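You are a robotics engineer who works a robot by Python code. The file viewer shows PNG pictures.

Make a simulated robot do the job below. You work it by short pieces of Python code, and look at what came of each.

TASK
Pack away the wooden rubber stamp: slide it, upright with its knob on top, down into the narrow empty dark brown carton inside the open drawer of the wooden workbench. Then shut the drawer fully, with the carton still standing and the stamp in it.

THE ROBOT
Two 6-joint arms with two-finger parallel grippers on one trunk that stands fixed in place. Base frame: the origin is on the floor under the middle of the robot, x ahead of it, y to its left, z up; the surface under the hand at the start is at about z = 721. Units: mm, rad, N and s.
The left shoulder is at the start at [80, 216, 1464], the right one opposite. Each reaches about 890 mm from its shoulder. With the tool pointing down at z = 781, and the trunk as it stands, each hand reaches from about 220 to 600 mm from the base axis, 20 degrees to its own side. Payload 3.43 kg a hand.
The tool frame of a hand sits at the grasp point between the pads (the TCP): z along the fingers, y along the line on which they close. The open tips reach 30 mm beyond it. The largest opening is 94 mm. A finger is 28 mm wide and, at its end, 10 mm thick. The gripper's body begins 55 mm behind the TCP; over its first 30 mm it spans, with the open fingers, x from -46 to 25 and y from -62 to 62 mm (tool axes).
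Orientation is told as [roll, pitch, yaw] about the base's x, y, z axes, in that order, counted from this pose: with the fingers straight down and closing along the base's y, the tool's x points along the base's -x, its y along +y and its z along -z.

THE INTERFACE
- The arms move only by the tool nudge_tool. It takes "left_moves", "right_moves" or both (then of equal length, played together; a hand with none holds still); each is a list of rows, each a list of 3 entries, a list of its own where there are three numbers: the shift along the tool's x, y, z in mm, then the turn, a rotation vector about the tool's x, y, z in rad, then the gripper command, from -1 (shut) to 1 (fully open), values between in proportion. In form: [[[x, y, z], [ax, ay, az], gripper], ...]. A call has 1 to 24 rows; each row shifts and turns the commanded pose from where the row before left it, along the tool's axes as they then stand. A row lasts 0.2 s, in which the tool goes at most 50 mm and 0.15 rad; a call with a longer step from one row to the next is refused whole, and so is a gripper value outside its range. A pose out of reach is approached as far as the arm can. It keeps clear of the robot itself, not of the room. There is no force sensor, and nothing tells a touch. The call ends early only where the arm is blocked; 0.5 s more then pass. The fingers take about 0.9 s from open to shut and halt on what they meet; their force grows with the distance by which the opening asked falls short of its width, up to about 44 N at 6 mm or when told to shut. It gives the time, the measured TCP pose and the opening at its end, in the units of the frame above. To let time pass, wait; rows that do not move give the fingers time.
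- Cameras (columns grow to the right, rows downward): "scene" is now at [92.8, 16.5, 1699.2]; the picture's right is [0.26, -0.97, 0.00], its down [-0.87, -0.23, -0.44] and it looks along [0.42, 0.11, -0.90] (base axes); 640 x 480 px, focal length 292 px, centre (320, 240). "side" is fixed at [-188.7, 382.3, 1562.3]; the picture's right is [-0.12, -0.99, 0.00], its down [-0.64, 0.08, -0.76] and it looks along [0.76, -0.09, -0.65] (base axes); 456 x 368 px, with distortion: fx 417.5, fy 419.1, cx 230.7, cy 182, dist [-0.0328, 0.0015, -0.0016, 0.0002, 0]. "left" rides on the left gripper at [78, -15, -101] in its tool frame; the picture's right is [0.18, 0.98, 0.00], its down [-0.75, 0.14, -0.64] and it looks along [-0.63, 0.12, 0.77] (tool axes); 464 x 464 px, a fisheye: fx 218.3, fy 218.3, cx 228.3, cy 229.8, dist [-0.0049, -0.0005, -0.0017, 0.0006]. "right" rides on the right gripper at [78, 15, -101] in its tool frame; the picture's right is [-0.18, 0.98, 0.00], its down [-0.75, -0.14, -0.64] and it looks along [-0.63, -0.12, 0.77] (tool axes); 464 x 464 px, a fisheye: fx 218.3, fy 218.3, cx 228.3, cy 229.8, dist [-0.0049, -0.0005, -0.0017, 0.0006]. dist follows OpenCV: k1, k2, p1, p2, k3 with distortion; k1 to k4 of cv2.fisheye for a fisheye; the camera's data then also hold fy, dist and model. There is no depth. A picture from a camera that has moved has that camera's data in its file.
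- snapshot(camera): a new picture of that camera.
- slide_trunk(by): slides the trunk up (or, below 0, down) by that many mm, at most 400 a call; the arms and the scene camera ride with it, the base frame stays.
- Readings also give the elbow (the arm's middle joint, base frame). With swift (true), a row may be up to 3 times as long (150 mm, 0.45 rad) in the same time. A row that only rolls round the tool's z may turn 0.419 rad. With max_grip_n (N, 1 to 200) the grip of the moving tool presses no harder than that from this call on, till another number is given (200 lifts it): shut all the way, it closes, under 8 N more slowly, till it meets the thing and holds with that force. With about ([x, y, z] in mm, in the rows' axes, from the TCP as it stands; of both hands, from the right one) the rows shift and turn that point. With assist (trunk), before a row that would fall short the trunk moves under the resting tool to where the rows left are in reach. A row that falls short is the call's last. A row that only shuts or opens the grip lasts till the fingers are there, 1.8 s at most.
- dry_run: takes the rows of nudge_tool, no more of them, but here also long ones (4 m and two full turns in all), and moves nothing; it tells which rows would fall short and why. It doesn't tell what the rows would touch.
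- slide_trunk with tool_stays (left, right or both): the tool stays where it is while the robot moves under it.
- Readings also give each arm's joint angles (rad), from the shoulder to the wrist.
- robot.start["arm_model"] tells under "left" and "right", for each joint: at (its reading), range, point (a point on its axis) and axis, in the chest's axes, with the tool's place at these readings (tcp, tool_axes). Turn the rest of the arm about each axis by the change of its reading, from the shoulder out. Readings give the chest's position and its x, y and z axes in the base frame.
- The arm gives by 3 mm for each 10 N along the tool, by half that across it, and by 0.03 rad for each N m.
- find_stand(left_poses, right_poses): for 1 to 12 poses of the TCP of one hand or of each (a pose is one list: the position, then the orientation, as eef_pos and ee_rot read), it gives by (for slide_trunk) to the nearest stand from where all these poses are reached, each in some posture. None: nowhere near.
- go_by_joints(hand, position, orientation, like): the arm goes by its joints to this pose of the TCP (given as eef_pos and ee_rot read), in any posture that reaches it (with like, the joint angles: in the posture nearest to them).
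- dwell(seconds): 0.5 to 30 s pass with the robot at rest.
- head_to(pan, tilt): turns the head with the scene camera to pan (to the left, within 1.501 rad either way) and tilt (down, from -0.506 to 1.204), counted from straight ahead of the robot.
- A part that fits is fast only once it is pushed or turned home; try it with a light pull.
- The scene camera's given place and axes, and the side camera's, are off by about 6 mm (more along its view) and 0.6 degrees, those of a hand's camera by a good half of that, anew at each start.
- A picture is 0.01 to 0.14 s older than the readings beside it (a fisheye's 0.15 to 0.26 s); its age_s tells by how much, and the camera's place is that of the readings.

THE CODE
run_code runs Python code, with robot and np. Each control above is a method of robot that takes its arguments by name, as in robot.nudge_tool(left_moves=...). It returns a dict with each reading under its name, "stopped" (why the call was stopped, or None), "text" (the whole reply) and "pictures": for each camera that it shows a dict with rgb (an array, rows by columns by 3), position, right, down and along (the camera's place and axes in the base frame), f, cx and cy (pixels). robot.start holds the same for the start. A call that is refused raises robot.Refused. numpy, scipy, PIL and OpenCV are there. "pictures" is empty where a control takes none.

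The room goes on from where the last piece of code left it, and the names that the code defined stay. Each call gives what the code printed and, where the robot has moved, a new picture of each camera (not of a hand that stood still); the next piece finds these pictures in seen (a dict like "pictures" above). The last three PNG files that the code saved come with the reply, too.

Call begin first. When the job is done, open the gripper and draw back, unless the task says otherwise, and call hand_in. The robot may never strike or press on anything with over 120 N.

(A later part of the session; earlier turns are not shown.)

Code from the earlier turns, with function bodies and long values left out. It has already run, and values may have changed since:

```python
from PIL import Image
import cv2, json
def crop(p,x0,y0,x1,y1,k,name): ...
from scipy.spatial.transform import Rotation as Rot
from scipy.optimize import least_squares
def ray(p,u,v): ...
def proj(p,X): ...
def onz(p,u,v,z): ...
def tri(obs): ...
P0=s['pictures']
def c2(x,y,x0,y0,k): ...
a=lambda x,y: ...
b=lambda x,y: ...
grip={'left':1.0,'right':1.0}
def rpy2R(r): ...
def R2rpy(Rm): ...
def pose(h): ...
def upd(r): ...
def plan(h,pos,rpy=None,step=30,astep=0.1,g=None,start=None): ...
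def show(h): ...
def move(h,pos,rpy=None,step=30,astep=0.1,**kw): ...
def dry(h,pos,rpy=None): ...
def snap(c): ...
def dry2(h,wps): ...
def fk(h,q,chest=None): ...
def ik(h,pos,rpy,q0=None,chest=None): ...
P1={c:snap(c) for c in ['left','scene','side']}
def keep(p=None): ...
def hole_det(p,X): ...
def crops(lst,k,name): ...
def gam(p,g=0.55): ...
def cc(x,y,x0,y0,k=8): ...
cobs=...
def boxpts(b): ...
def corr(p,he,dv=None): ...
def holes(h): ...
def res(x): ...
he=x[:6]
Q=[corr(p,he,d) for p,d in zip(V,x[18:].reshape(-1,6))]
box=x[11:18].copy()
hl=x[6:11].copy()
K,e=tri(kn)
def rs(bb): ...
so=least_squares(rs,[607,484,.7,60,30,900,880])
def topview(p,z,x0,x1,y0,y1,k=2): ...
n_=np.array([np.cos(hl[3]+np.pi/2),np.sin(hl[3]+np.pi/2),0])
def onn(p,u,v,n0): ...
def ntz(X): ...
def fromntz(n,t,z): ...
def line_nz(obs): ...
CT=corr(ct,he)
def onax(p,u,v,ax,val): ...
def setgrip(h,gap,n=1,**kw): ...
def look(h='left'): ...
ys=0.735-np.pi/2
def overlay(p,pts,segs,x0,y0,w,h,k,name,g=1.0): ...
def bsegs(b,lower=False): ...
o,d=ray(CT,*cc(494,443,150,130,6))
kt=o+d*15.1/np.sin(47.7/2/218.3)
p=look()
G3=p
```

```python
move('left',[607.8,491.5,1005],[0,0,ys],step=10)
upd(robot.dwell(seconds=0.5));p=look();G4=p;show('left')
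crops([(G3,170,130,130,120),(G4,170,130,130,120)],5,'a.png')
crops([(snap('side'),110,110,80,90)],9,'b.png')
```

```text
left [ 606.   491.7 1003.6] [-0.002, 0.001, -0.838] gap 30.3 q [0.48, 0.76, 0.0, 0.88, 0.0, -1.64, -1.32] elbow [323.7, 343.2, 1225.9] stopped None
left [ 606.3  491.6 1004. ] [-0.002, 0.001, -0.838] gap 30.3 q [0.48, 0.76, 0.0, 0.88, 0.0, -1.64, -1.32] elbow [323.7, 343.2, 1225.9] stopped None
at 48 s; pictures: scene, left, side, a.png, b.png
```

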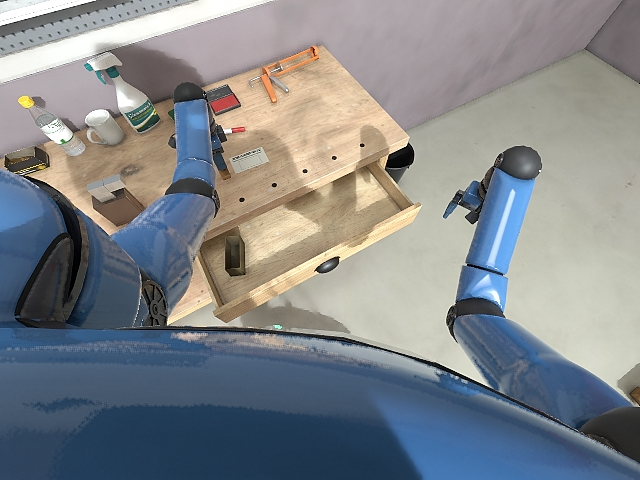

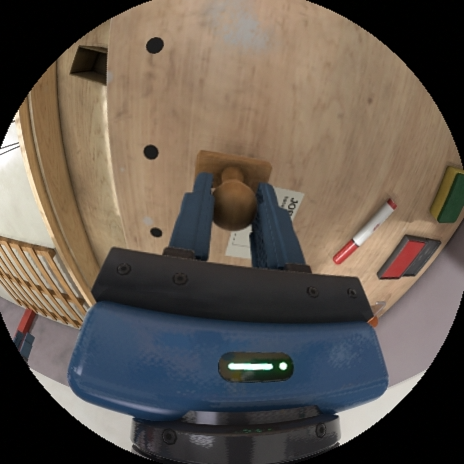

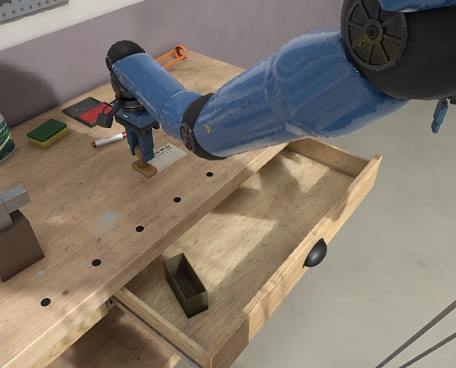

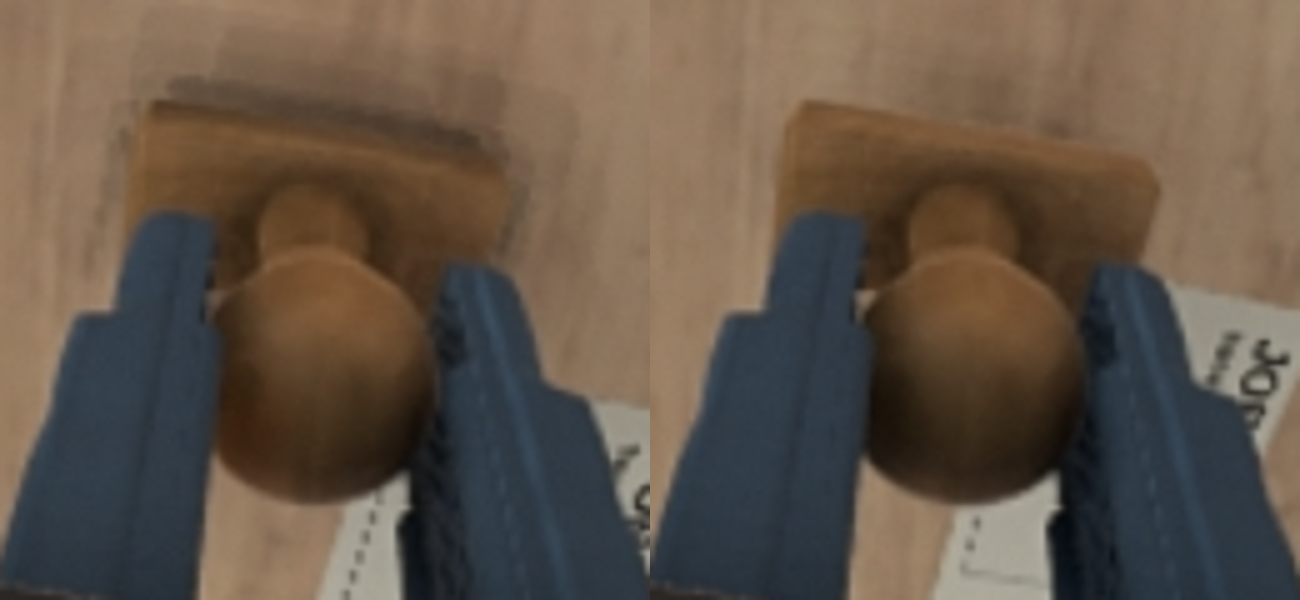

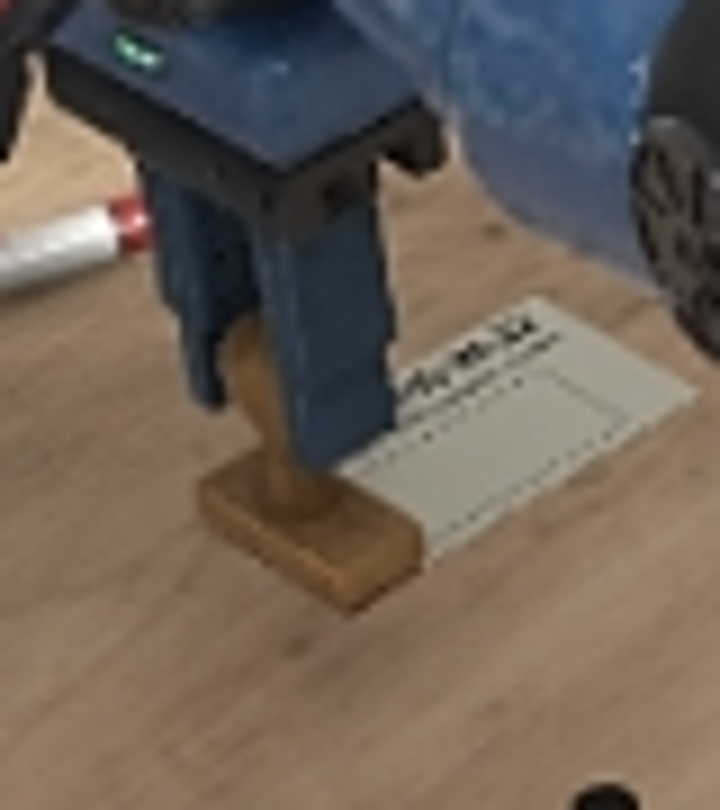

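```python
yc=box[2]-np.pi/2;u_=np.array([np.cos(box[2]),np.sin(box[2]),0]);w_=np.array([-u_[1],u_[0],0])
tc=np.r_[box[:2],0]-14*u_
print(tc,ik('left',tc+[0,0,965],[0,0,yc]),ik('left',tc+[0,0,800],[0,0,yc]))
move('left',[400,418,990],[0,0,yc],step=18)
move('left',tc+[0,0,950],[0,0,yc],step=14)
upd(robot.dwell(seconds=0.5));G5=look()
move('left',tc+[0,0,885],[0,0,yc],step=12)
upd(robot.dwell(seconds=0.5));p=look();G6=p;show('left')
overlay(G5,[],bsegs(box),130,100,210,150,5,'a.png',0.7)
overlay(p,[],bsegs(box),130,100,210,150,5,'b.png',0.7)
crops([(snap('side'),130,190,110,140)],7,'c.png')
```

```text
[381.6 412.2   0. ] ([0.58, 0.03, 0.0, 1.87, -0.0, -1.9, -1.75], 0.0, array([ 119.9,  241.3, 1103. ])) ([0.58, 0.06, 0.0, 1.32, -0.0, -1.37, -1.75], 0.0, array([ 127.1,  246. , 1104.3]))
left [401.5 418.2 989.7] [0.009, 0.002, -1.162] gap 30.3 q [0.56, 0.09, 0.0, 1.87, 0.0, -1.96, -1.73] elbow [140.6, 253.9, 1102.8] stopped None
left [379.6 412.  947.8] [-0.004, -0.003, -1.169] gap 30.3 q [0.58, 0.02, 0.0, 1.83, 0.0, -1.85, -1.75] elbow [117.3, 241.5, 1102.0] stopped None
left [383.1 414.2 887. ] [-0.004, -0.003, -1.169] gap 30.3 q [0.58, 0.01, 0.0, 1.64, 0.0, -1.66, -1.75] elbow [114.5, 240.1, 1100.3] stopped None
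left [383.1 413.9 887.1] [-0.004, -0.003, -1.169] gap 30.3 q [0.58, 0.01, 0.0, 1.64, 0.0, -1.66, -1.75] elbow [114.5, 240.1, 1100.3] stopped None
at 55 s; pictures: scene, left, side, a.png, b.png, c.png
```

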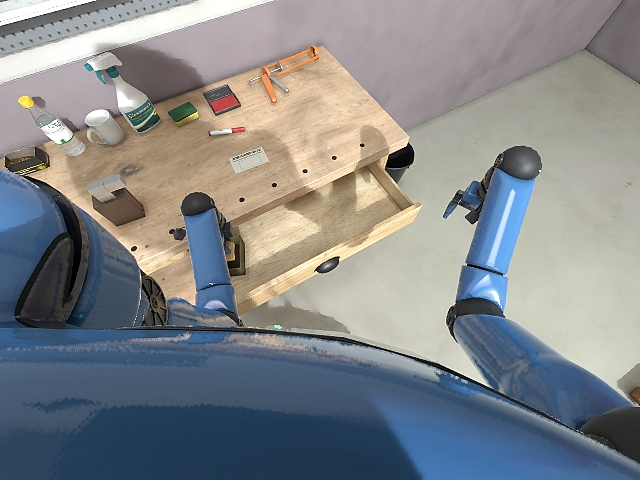

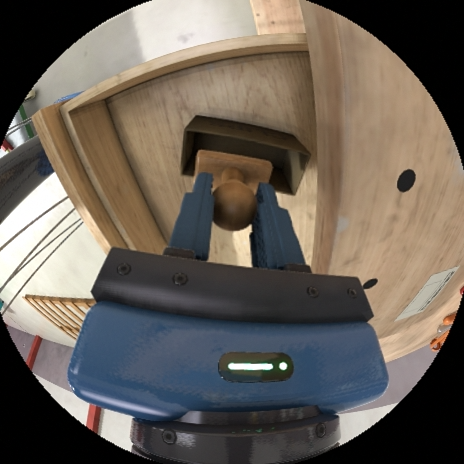

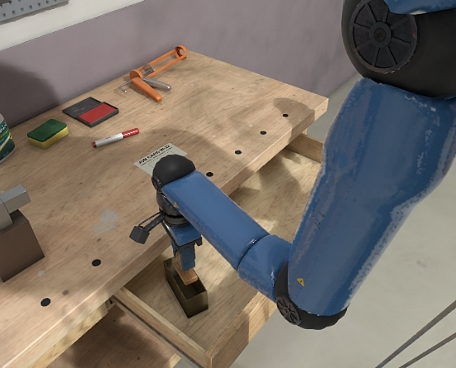

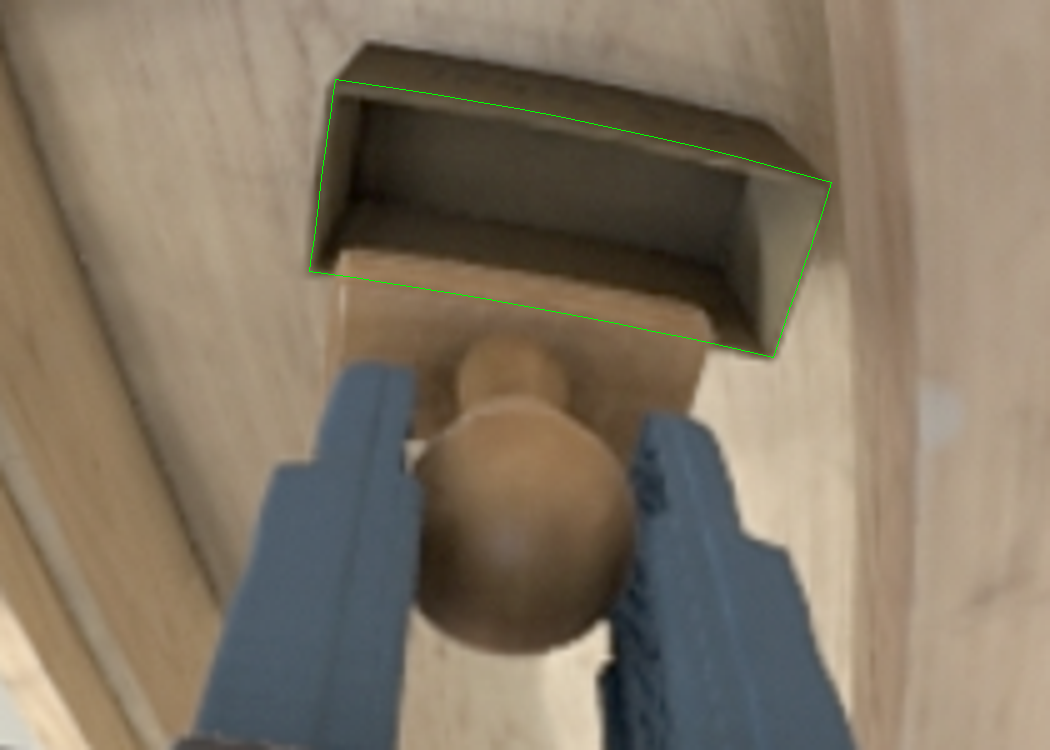

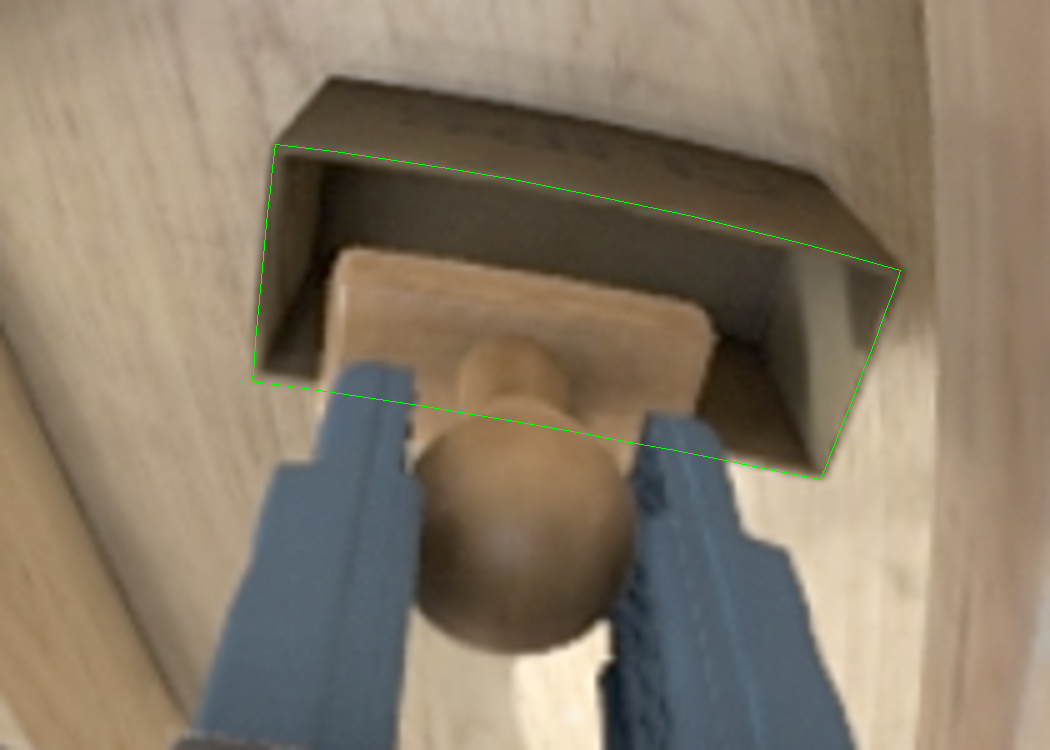

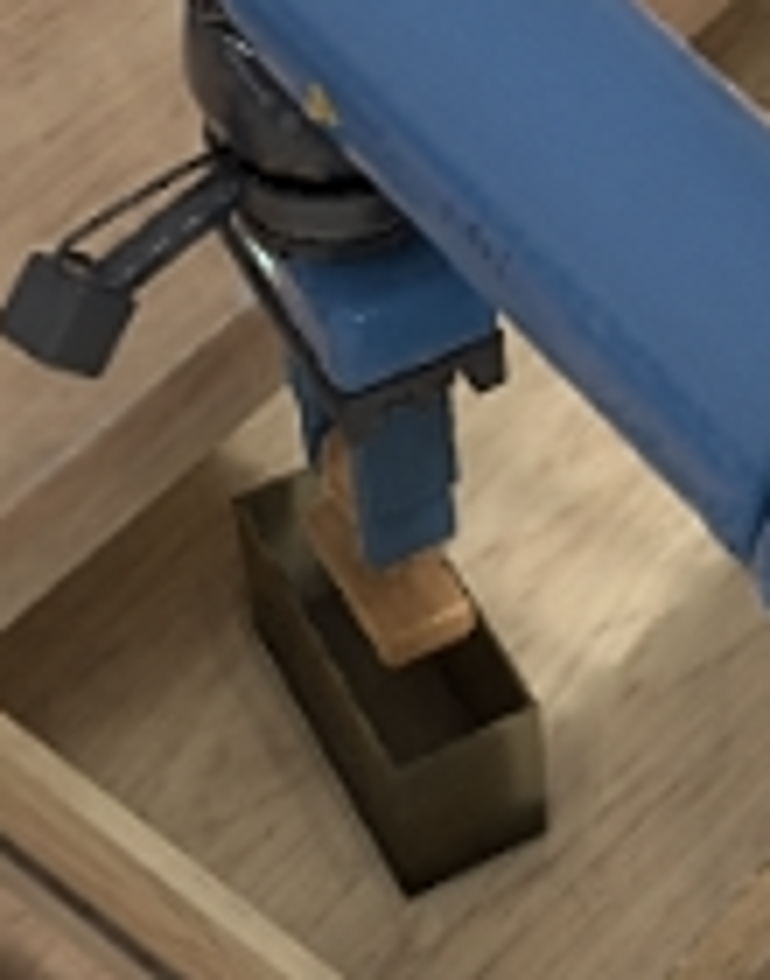

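```python
tc2=tc-1.0*w_
move('left',tc2+[0,0,872],[0,0,yc],step=6)
move('left',tc2+[0,0,850],[0,0,yc],step=5)
upd(robot.dwell(seconds=0.5));p=look();G7=p;show('left')
overlay(p,[],bsegs(box),130,100,230,150,5,'b.png',0.7)
crops([(snap('side'),130,190,110,140)],7,'c.png')
```

```text
left [381.3 408.8 870.5] [0.005, 0.004, -1.17] gap 30.3 q [0.57, 0.0, 0.0, 1.6, -0.0, -1.6, -1.74] elbow [113.7, 234.2, 1102.6] stopped None
left [382.5 411.6 850.8] [0.004, -0.005, -1.169] gap 30.3 q [0.58, 0.02, 0.0, 1.52, 0.0, -1.54, -1.75] elbow [117.2, 238.5, 1099.8] stopped None
left [382.6 411.6 851.2] [0.006, -0.005, -1.169] gap 30.3 q [0.58, 0.02, 0.0, 1.52, 0.0, -1.54, -1.75] elbow [117.2, 238.5, 1099.8] stopped None
at 58 s; pictures: scene, left, side, b.png, c.png
```

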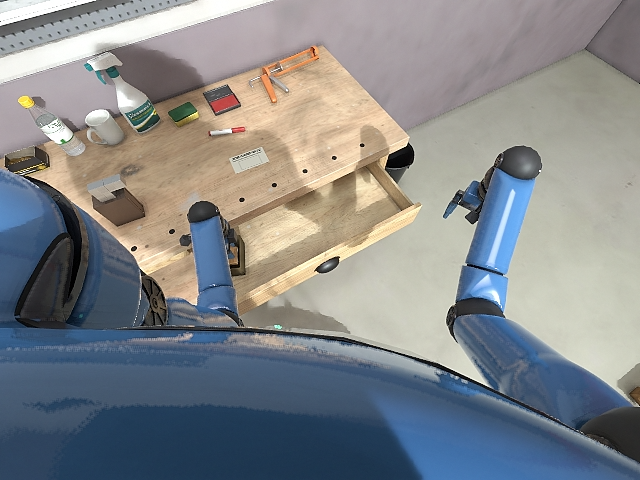

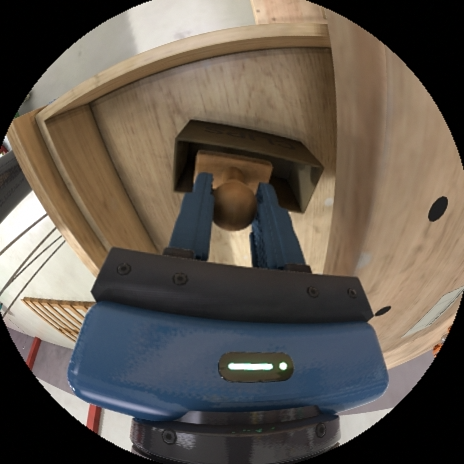

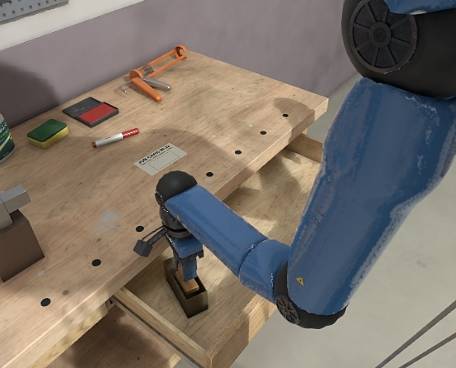

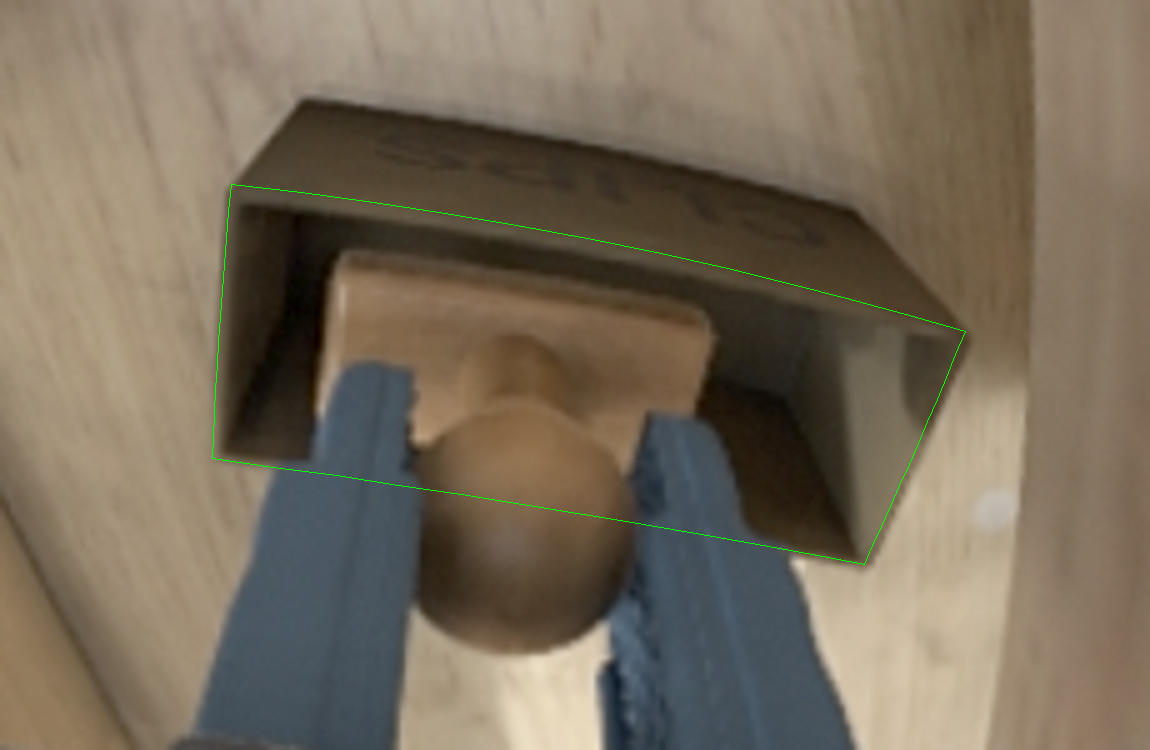

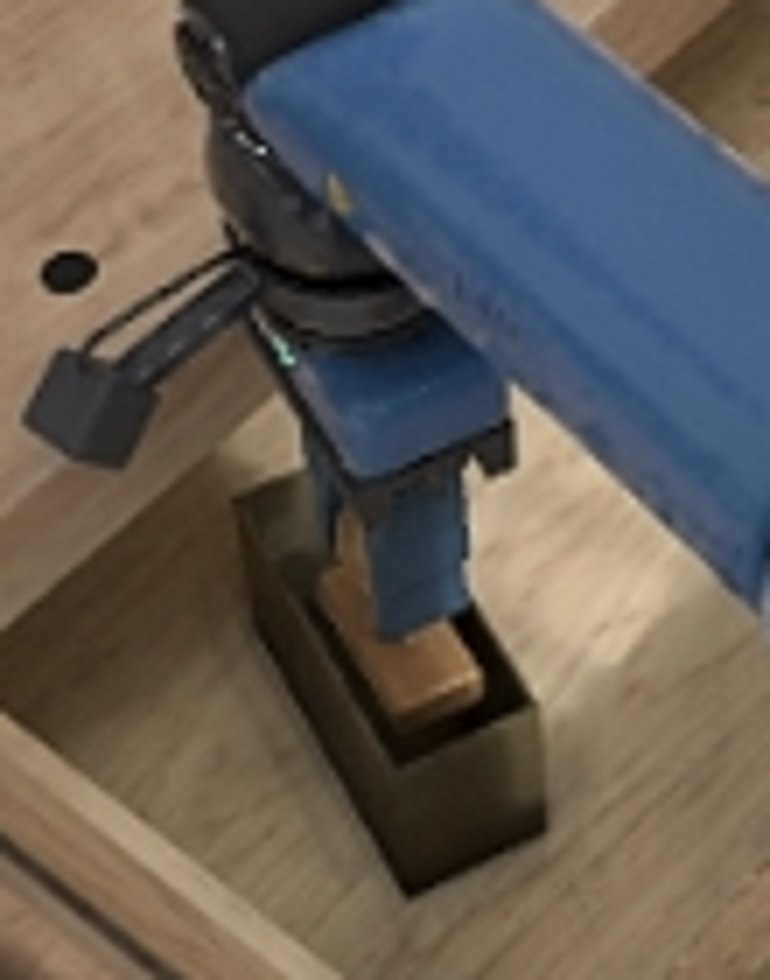

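```python
move('left',tc2+[0,0,809],[0,0,yc],step=5)
upd(robot.dwell(seconds=0.5));p=look();G8=p;show('left')
ex=[(G5,'b',cc(370,40,130,100,5)),(G5,'c',cc(768,118,130,100,5)),(G5,'B',cc(334,79,130,100,5)),(G5,'C',cc(832,182,130,100,5)),
(G6,'b',cc(330,73,130,100,5)),(G6,'c',cc(820,174,130,100,5)),(G6,'B',cc(274,146,130,100,5)),(G6,'C',cc(902,271,130,100,5)),
(G7,'b',cc(303,97,130,100,5)),(G7,'c',cc(857,208,130,100,5)),(G7,'B',cc(230,188,130,100,5)),(G7,'C',cc(968,337,130,100,5))]
al=ex+[(Q[i],n,c) for i,n,c in cobs]
def rb(bb):
    B=boxpts(bb);return np.concatenate([proj(q,B[n])[0]-c for q,n,c in al])
sb=least_squares(rb,box);print(np.round(sb.x,3).tolist(),np.abs(sb.fun).max(),np.sqrt(np.diag(np.linalg.inv(sb.jac.T@sb.jac)))*0.5)
print('floor spot',tri([(Q[7],*cc(467,158,60,0,4)),(Q[8],*cc(968,857,0,0,4)),(G7,*cc(993,510,130,100,5))]))
overlay(p,[],bsegs(box),120,100,260,170,5,'b.png',0.7)
crops([(snap('side'),130,190,110,140)],7,'c.png')
```

```text
left [380.6 411.2 809.4] [-0.005, 0.005, -1.169] gap 30.3 q [0.58, 0.04, 0.0, 1.36, -0.0, -1.41, -1.74] elbow [125.4, 244.5, 1101.6] stopped None
left [380.5 411.1 809.6] [-0.005, 0.005, -1.169] gap 30.3 q [0.58, 0.04, 0.0, 1.36, -0.0, -1.41, -1.74] elbow [125.4, 244.5, 1101.6] stopped None
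[394.604, 417.664, 0.402, 122.897, 50.623, 787.712, 717.521] 1.4766794142346384 [0.1 0.1 0.  0.3 0.3 0.5 0.9]
floor spot (array([514.2, 361.9, 753.4]), [46.6, 27.8, 72.7])
at 60 s; pictures: scene, left, side, b.png, c.png
```

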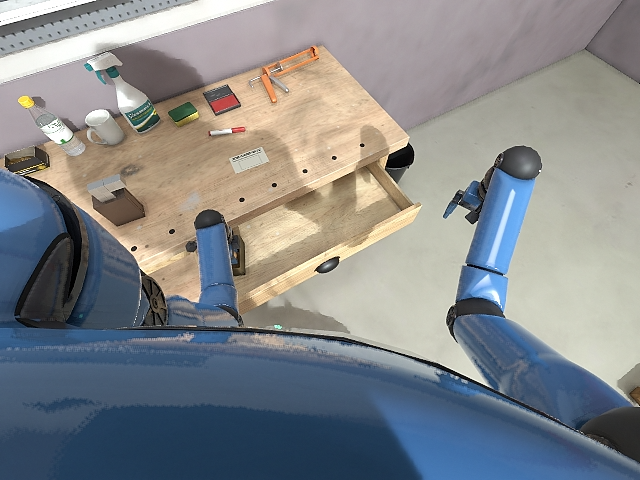

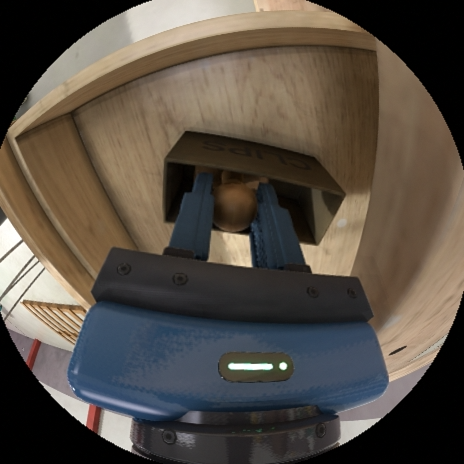

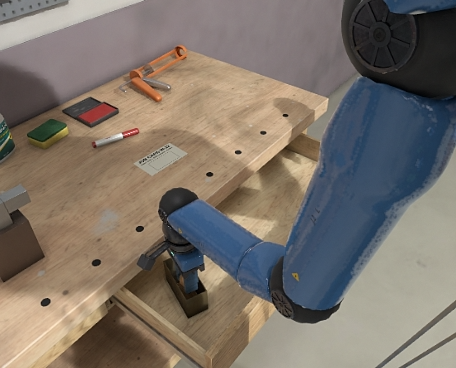

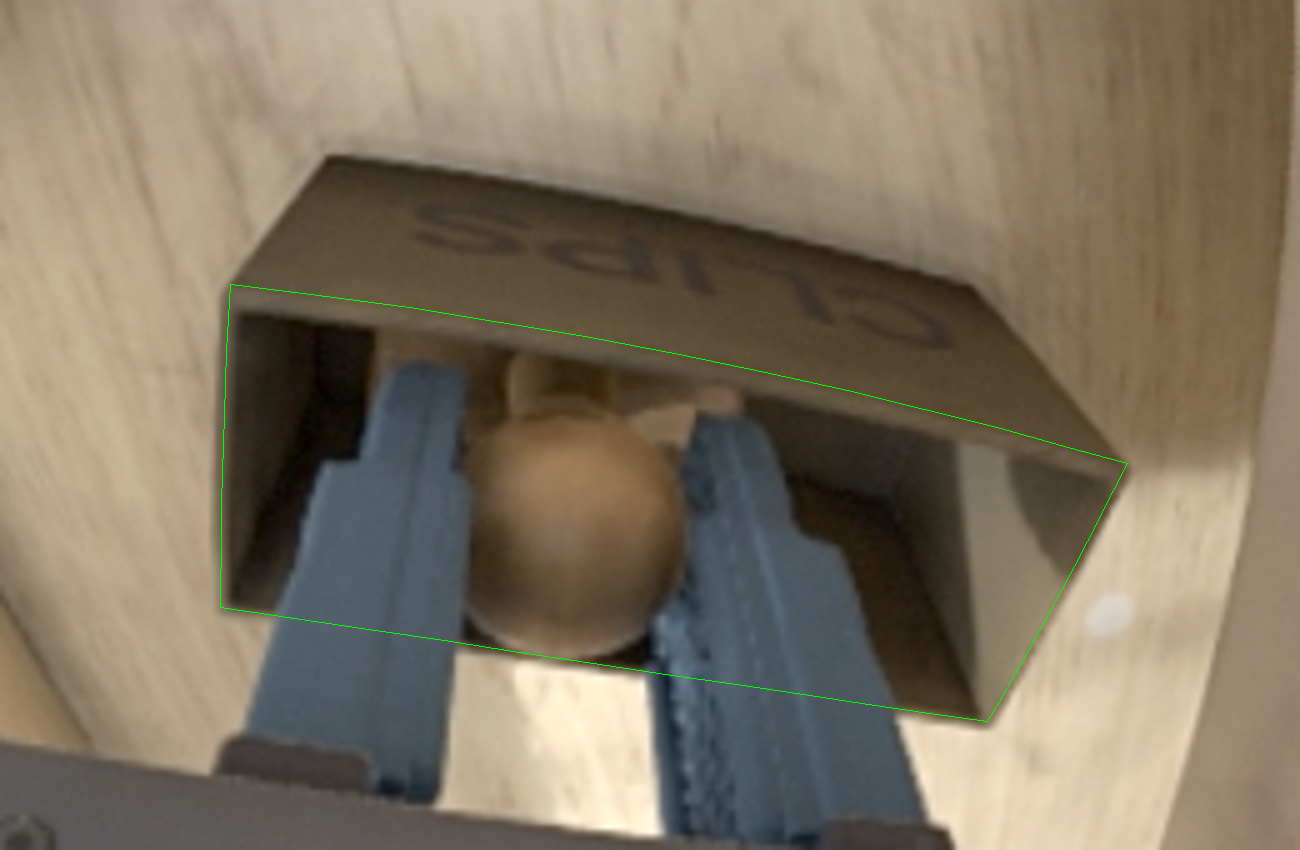

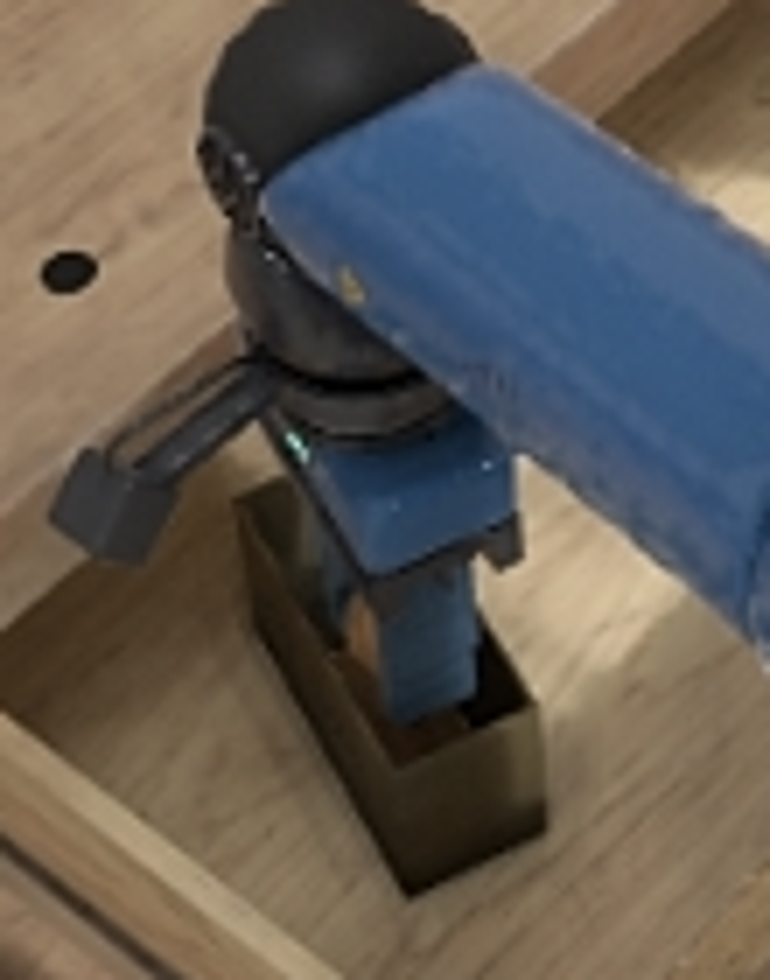

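```python
def dn(d,n=1):
    upd(robot.nudge_tool(left_moves=[[[0,0,d/n],[0,0,0],grip['left']]]*n));upd(robot.dwell(seconds=0.5));p=look();show('left');return p
def shift(pa,pb,x0,y0,w,h):
    A=cv2.cvtColor(pa['rgb'],cv2.COLOR_RGB2GRAY).astype(np.float32);B=cv2.cvtColor(pb['rgb'],cv2.COLOR_RGB2GRAY).astype(np.float32)
    W=np.array([[1,0,x0],[0,1,y0]],np.float32)
    try: _,W=cv2.findTransformECC(A[y0:y0+h,x0:x0+w],B,W,cv2.MOTION_TRANSLATION,(3,100,1e-5),None,3)
    except Exception as e: return None
    return np.round(W[:,2]-[x0,y0],2).tolist()
seq=[G8]
for d,n in [(6,3),(2.5,2),(2,2),(1.5,2)]:
    seq.append(dn(d,n));print(d,'rim C',shift(seq[-2],seq[-1],330,180,25,30),'rim B',shift(seq[-2],seq[-1],155,148,22,22),'knob',shift(seq[-2],seq[-1],222,215,26,22))
crops([(gam(q,.7),150,120,210,140) for q in [seq[1],seq[-1]]],3,'a.png')
```

```text
left [380.2 411.4 802.4] [-0.005, 0.005, -1.169] gap 30.3 q [0.58, 0.05, 0.0, 1.34, -0.0, -1.39, -1.74] elbow [125.8, 243.0, 1104.6] stopped None
6 rim C [4.38, 4.85] rim B [-2.5, 4.47] knob None
left [381.2 410.6 800.1] [-0.005, 0.005, -1.169] gap 30.3 q [0.58, 0.05, 0.0, 1.32, -0.0, -1.38, -1.74] elbow [122.1, 245.5, 1101.8] stopped None
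2.5 rim C [1.31, 1.86] rim B [-1.44, 1.43] knob [0.08, -0.04]
left [381.5 410.7 799.5] [-0.004, 0.005, -1.169] gap 30.3 q [0.58, 0.05, 0.0, 1.32, -0.0, -1.37, -1.74] elbow [129.3, 244.9, 1104.3] stopped None
2 rim C [0.0, 0.36] rim B [-0.59, 0.34] knob [-0.07, -0.01]
left [380.4 412.2 800. ] [-0.004, 0.005, -1.169] gap 30.3 q [0.58, 0.05, 0.0, 1.32, -0.0, -1.37, -1.74] elbow [129.3, 244.9, 1104.3] stopped None
1.5 rim C [-0.12, -0.03] rim B [-0.04, -0.16] knob [-0.07, 0.01]
at 65 s; pictures: scene, left, side, a.png
```

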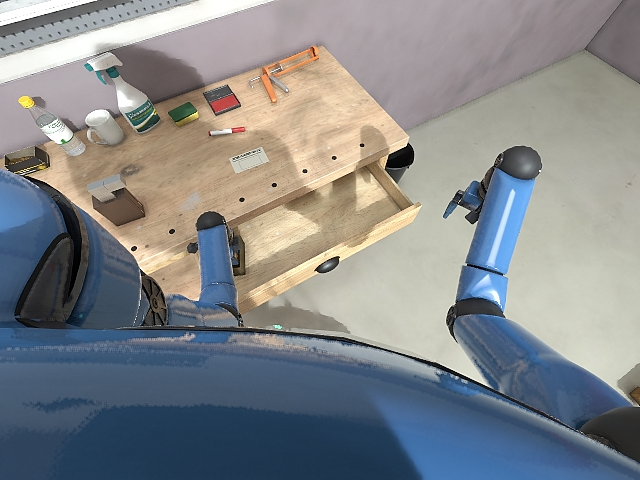

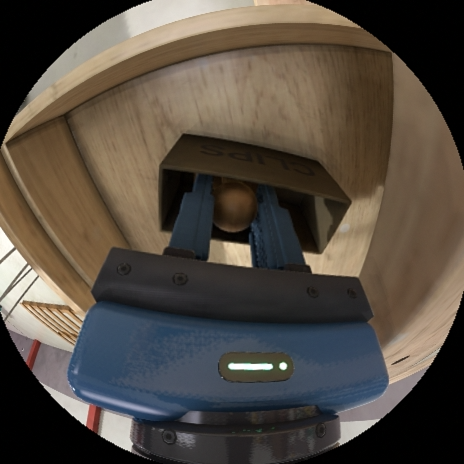

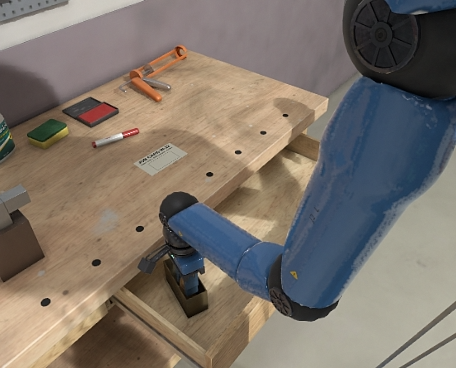

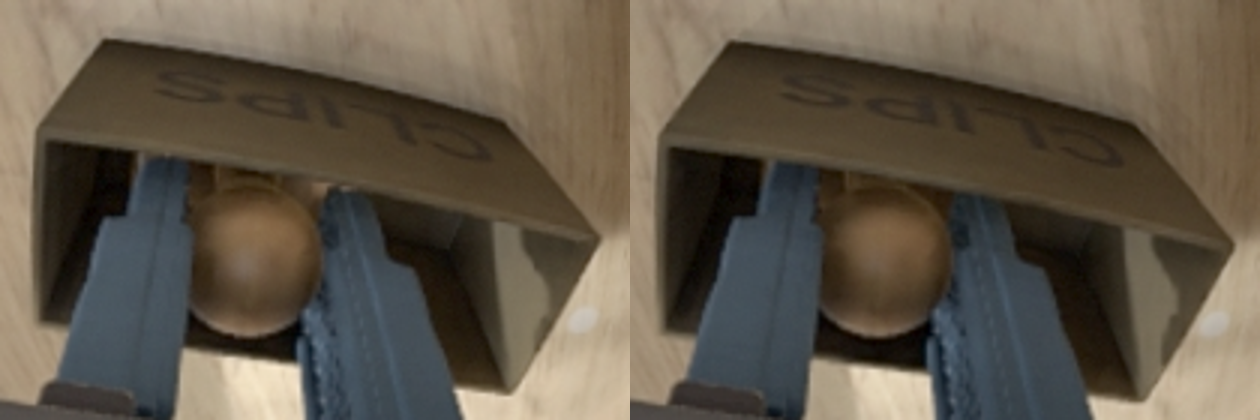

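```python
setgrip('left',42)
upd(robot.dwell(seconds=0.6));G9=look();show('left')
p0,_=pose('left')
move('left',[p0[0],p0[1],850],None,step=7)
upd(robot.dwell(seconds=0.5));G10=look()
move('left',[p0[0],p0[1],930],None,step=15)
upd(robot.dwell(seconds=0.5));G11=look()
crops([(gam(q,.7),150,110,210,140) for q in [G9,G10]],3,'a.png')
overlay(G11,[],bsegs(box),160,90,170,120,6,'b.png',0.7)
crops([(snap('side'),130,220,110,110)],7,'c.png')
```

```text
left [381.2 413.  796.3] [-0.004, 0.005, -1.169] gap 42.3 q [0.57, 0.05, 0.0, 1.31, -0.0, -1.37, -1.74] elbow [127.2, 247.4, 1106.0] stopped None
left [380.9 412.8 796.5] [-0.004, 0.005, -1.169] gap 42.3 q [0.57, 0.05, 0.0, 1.31, -0.0, -1.37, -1.74] elbow [126.3, 245.3, 1102.1] stopped None
left [381.  411.6 849.9] [-0.004, 0.005, -1.169] gap 42.3 q [0.57, 0.02, 0.0, 1.52, -0.0, -1.54, -1.74] elbow [113.9, 241.1, 1097.9] stopped None
left [379.4 411.8 929.2] [-0.004, 0.005, -1.169] gap 42.3 q [0.58, 0.01, 0.0, 1.78, -0.0, -1.79, -1.75] elbow [112.9, 237.8, 1105.1] stopped None
at 72 s; pictures: scene, left, side, a.png, b.png, c.png
```

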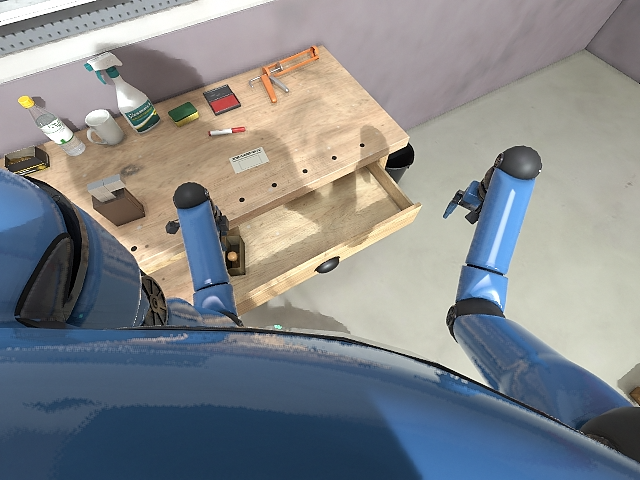

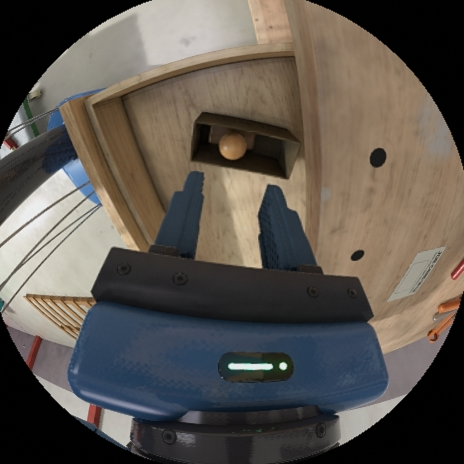

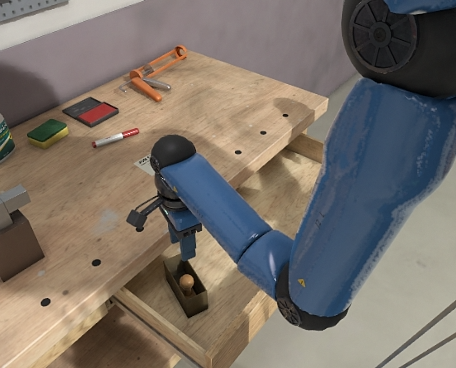

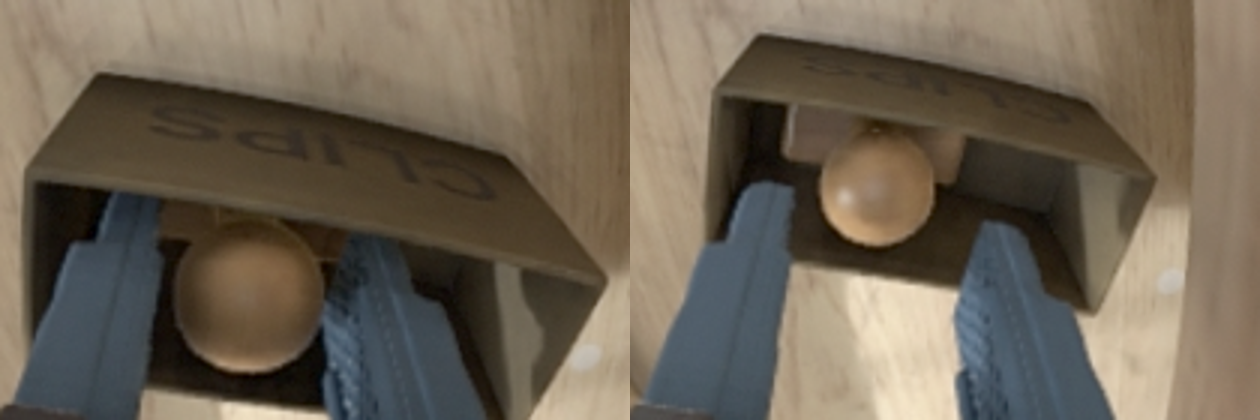

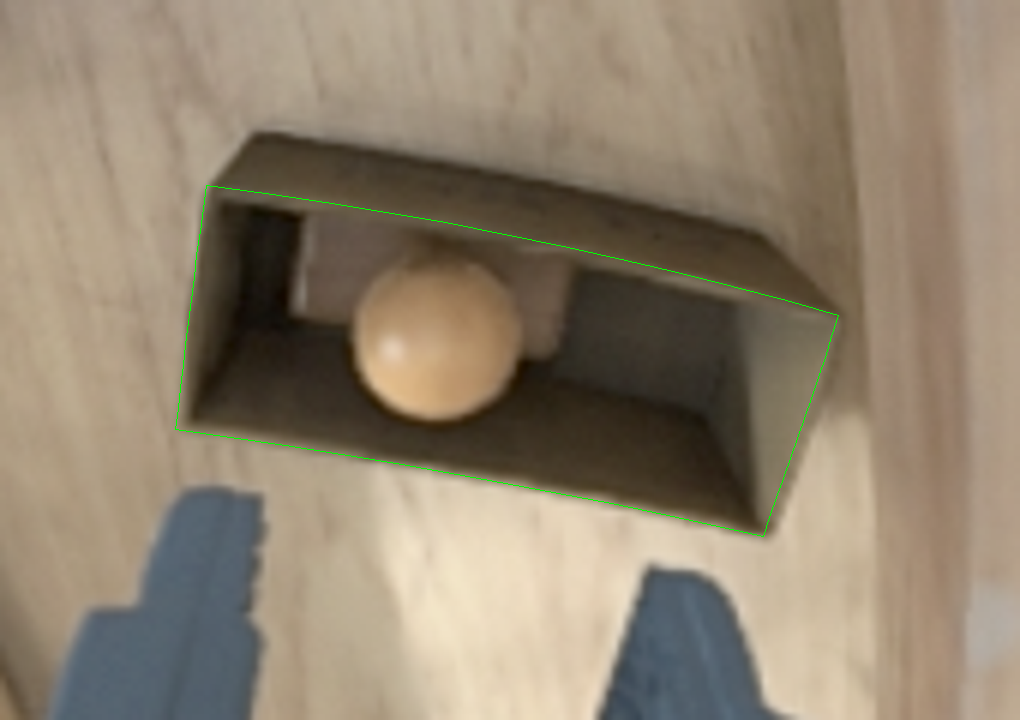

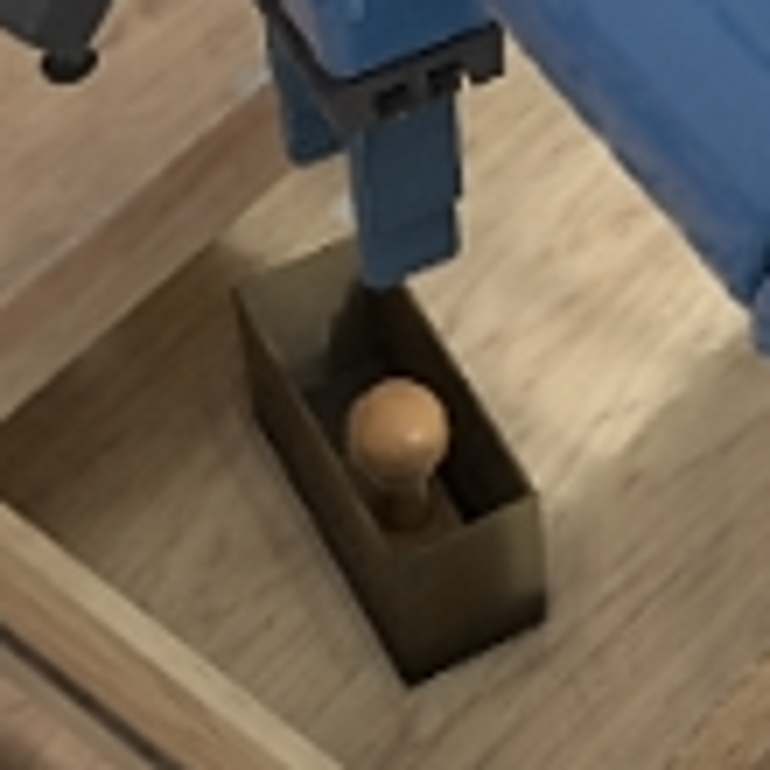

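```python
Sd=P1['side'];Sc=P1['scene']
for nm,(x_,y_) in dict(topL=(527,958),topR=(1208,148),botR=(1172,272),hL=(895,590),hR=(975,475)).items():
    print(nm,ntz(onn(Sd,*cc(x_,y_,80,120,4),388.5)))
print('side cam check on holes',[(np.array(c2(x_,y_,80,120,4))-proj(Sd,holes(hl)[j])[0]).round(1) for j,(x_,y_) in [(0,(65,570)),(1,(239,435)),(2,(388,318)),(3,(518,217))]])
print('handle',ntz(tri([(Sd,315.5,254),(Sc,328,265.5)])[0]))
print(ntz(onz(Sc,421,204,823)),ntz(onz(Sc,213,313,823)))
def Rpush(alpha,roll):
    z=np.cos(alpha)*n_-np.sin(alpha)*np.array([0,0,1.]);xd=-np.sin(alpha)*n_-np.cos(alpha)*np.array([0,0,1.])
    return np.stack([xd,np.cross(z,xd),z],1)@Rot.from_rotvec([0,0,roll]).as_matrix()
for dz in [0,-100,-180,-250]:
  for al_ in [0.45,0.6]:
    print(dz,al_)
    for n0 in [330,480,640]:
        print('   ',n0,ik('right',fromntz(n0,270,770),Rpush(al_,0),q0=[-.7,0,0,1.4,0,-.3,0],chest=[1,0,1464.3+dz]))
```

```text
topL [ 388.5 -139.6  832.7]
topR [388.5 625.4 835.8]
botR [388.5 625.7 716.6]
hL [388.5 200.6 755.8]
hR [388.5 293.6 776.8]
side cam check on holes [array([-0.3, -3.5]), array([-0.2, -3.4]), array([-0.4, -3.5]), array([-0.4, -3.4])]
handle [383.1 260.7 746.3]
[387.7 647.6 823. ] [ 395.7 -129.   823. ]
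0 0.45
    330 ([-0.54, 0.01, 0.0, 0.81, -0.67, 0.36, 0.53], 0.0, array([ 115.6, -194.9, 1102.5]))
    480 ([-0.64, 0.49, 0.0, 0.22, -0.33, 0.39, 0.24], 36.9, array([ 243.1,  -95.9, 1161.3]))
    640 ([-0.68, 0.66, 0.0, 0.22, -0.42, 0.18, 0.36], 133.3, array([ 275.4,  -57.5, 1200.5]))
0 0.6
    330 ([-0.55, -0.03, 0.0, 0.98, 1.63, -0.19, -1.76], 0.0, array([ 103.5, -201.6, 1101.2]))
    480 ([-0.64, 0.52, 0.0, 0.22, 2.64, -0.24, -2.74], 24.9, array([ 250.8,  -89.1, 1168.4]))
    640 ([-0.68, 0.69, 0.0, 0.22, 1.94, -0.07, -2.0], 126.9, array([ 280.5,  -52.6, 1207.4]))
-100 0.45
    330 ([-0.54, -0.21, 0.0, 1.43, 1.1, -0.25, -1.2], 0.0, array([  48.2, -235.2, 1002.2]))
    480 ([-0.63, 0.23, 0.0, 0.93, 1.28, -0.14, -1.34], 0.0, array([ 176.9, -145.5, 1020.3]))
    640 ([-0.68, 0.74, 0.0, 0.22, 2.56, -0.15, -2.62], 64.8, array([ 291.7,  -45.3, 1121.5]))
-100 0.6
    330 ([-0.55, -0.2, 0.0, 1.51, 0.5, -0.4, -0.6], 0.0, array([  51. , -234. , 1001.9]))
    480 ([-0.64, 0.24, 0.0, 1.01, 0.41, -0.31, -0.48], 0.0, array([ 177.7, -144. , 1020.8]))
    640 ([-0.68, 0.77, 0.0, 0.22, 1.15, -0.08, -1.21], 59.7, array([ 297.6,  -39.7, 1130.9]))
-180 0.45
    330 ([-0.54, -0.28, 0.0, 1.76, 0.56, -0.43, -0.63], 0.0, array([  25.2, -248.9,  926. ]))
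    480 ([-0.63, 0.13, 0.0, 1.33, 0.39, -0.37, -0.43], 0.0, array([ 148.1, -166.5,  929.9]))
    640 ([-0.68, 0.82, 0.0, 0.22, 2.26, -0.12, -2.31], 14.3, array([ 306.2,  -34.7, 1063.2]))
-180 0.6
    330 ([-0.55, -0.25, 0.0, 1.82, 0.33, -0.63, -0.4], 0.0, array([  34.4, -244.3,  924.3]))
    480 ([-0.64, 0.16, 0.0, 1.38, 0.22, -0.59, -0.27], 0.0, array([ 156.4, -159.7,  932.6]))
    640 ([-0.68, 0.86, 0.0, 0.22, 0.67, -0.14, -0.72], 11.1, array([ 312.8,  -28.5, 1075.5]))
-250 0.45
    330 ([-0.54, -0.3, 0.0, 1.99, 0.39, -0.62, -0.43], 0.0, array([  19.2, -252.5,  857.3]))
    480 ([-0.63, 0.11, 0.0, 1.58, 0.25, -0.59, -0.28], 0.0, array([ 141.7, -171.2,  858.2]))
    640 ([-0.67, 0.64, 0.0, 0.77, 0.33, -0.31, -0.36], 0.0, array([272.9, -61.8, 946.2]))
-250 0.6
    330 ([-0.55, -0.25, 0.0, 2.04, 0.26, -0.84, -0.3], 0.0, array([  33.7, -244.7,  854.4]))
    480 ([-0.64, 0.15, 0.0, 1.61, 0.17, -0.8, -0.2], 0.0, array([ 154.4, -161.3,  862. ]))
    640 ([-0.68, 0.68, 0.0, 0.78, 0.18, -0.5, -0.22], 0.0, array([281.3, -54.2, 957. ]))
at 72 s; pictures: none, as the robot has not moved
```

```python
move('left',[400,430,985],[0,0,-0.6],step=20)
upd(robot.head_to(pan=1.2,tilt=1.0));A1=snap('scene')
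upd(robot.head_to(pan=-0.5,tilt=1.1));A2=snap('scene')
upd(robot.head_to(pan=0.5,tilt=1.1))
Image.fromarray(np.hstack([A1['rgb'],A2['rgb']])).save('a.png')
crops([(P0['side'],0,260,230,108)],5,'b.png')
```

```text
left [399.2 431.9 984.5] [-0.004, 0.0, -0.602] gap 42.3 q [0.59, 0.11, 0.0, 1.84, 0.0, -1.95, -1.19] elbow [142.9, 256.4, 1108.3] stopped None
at 79 s; pictures: scene, left, side, a.png, b.png
```

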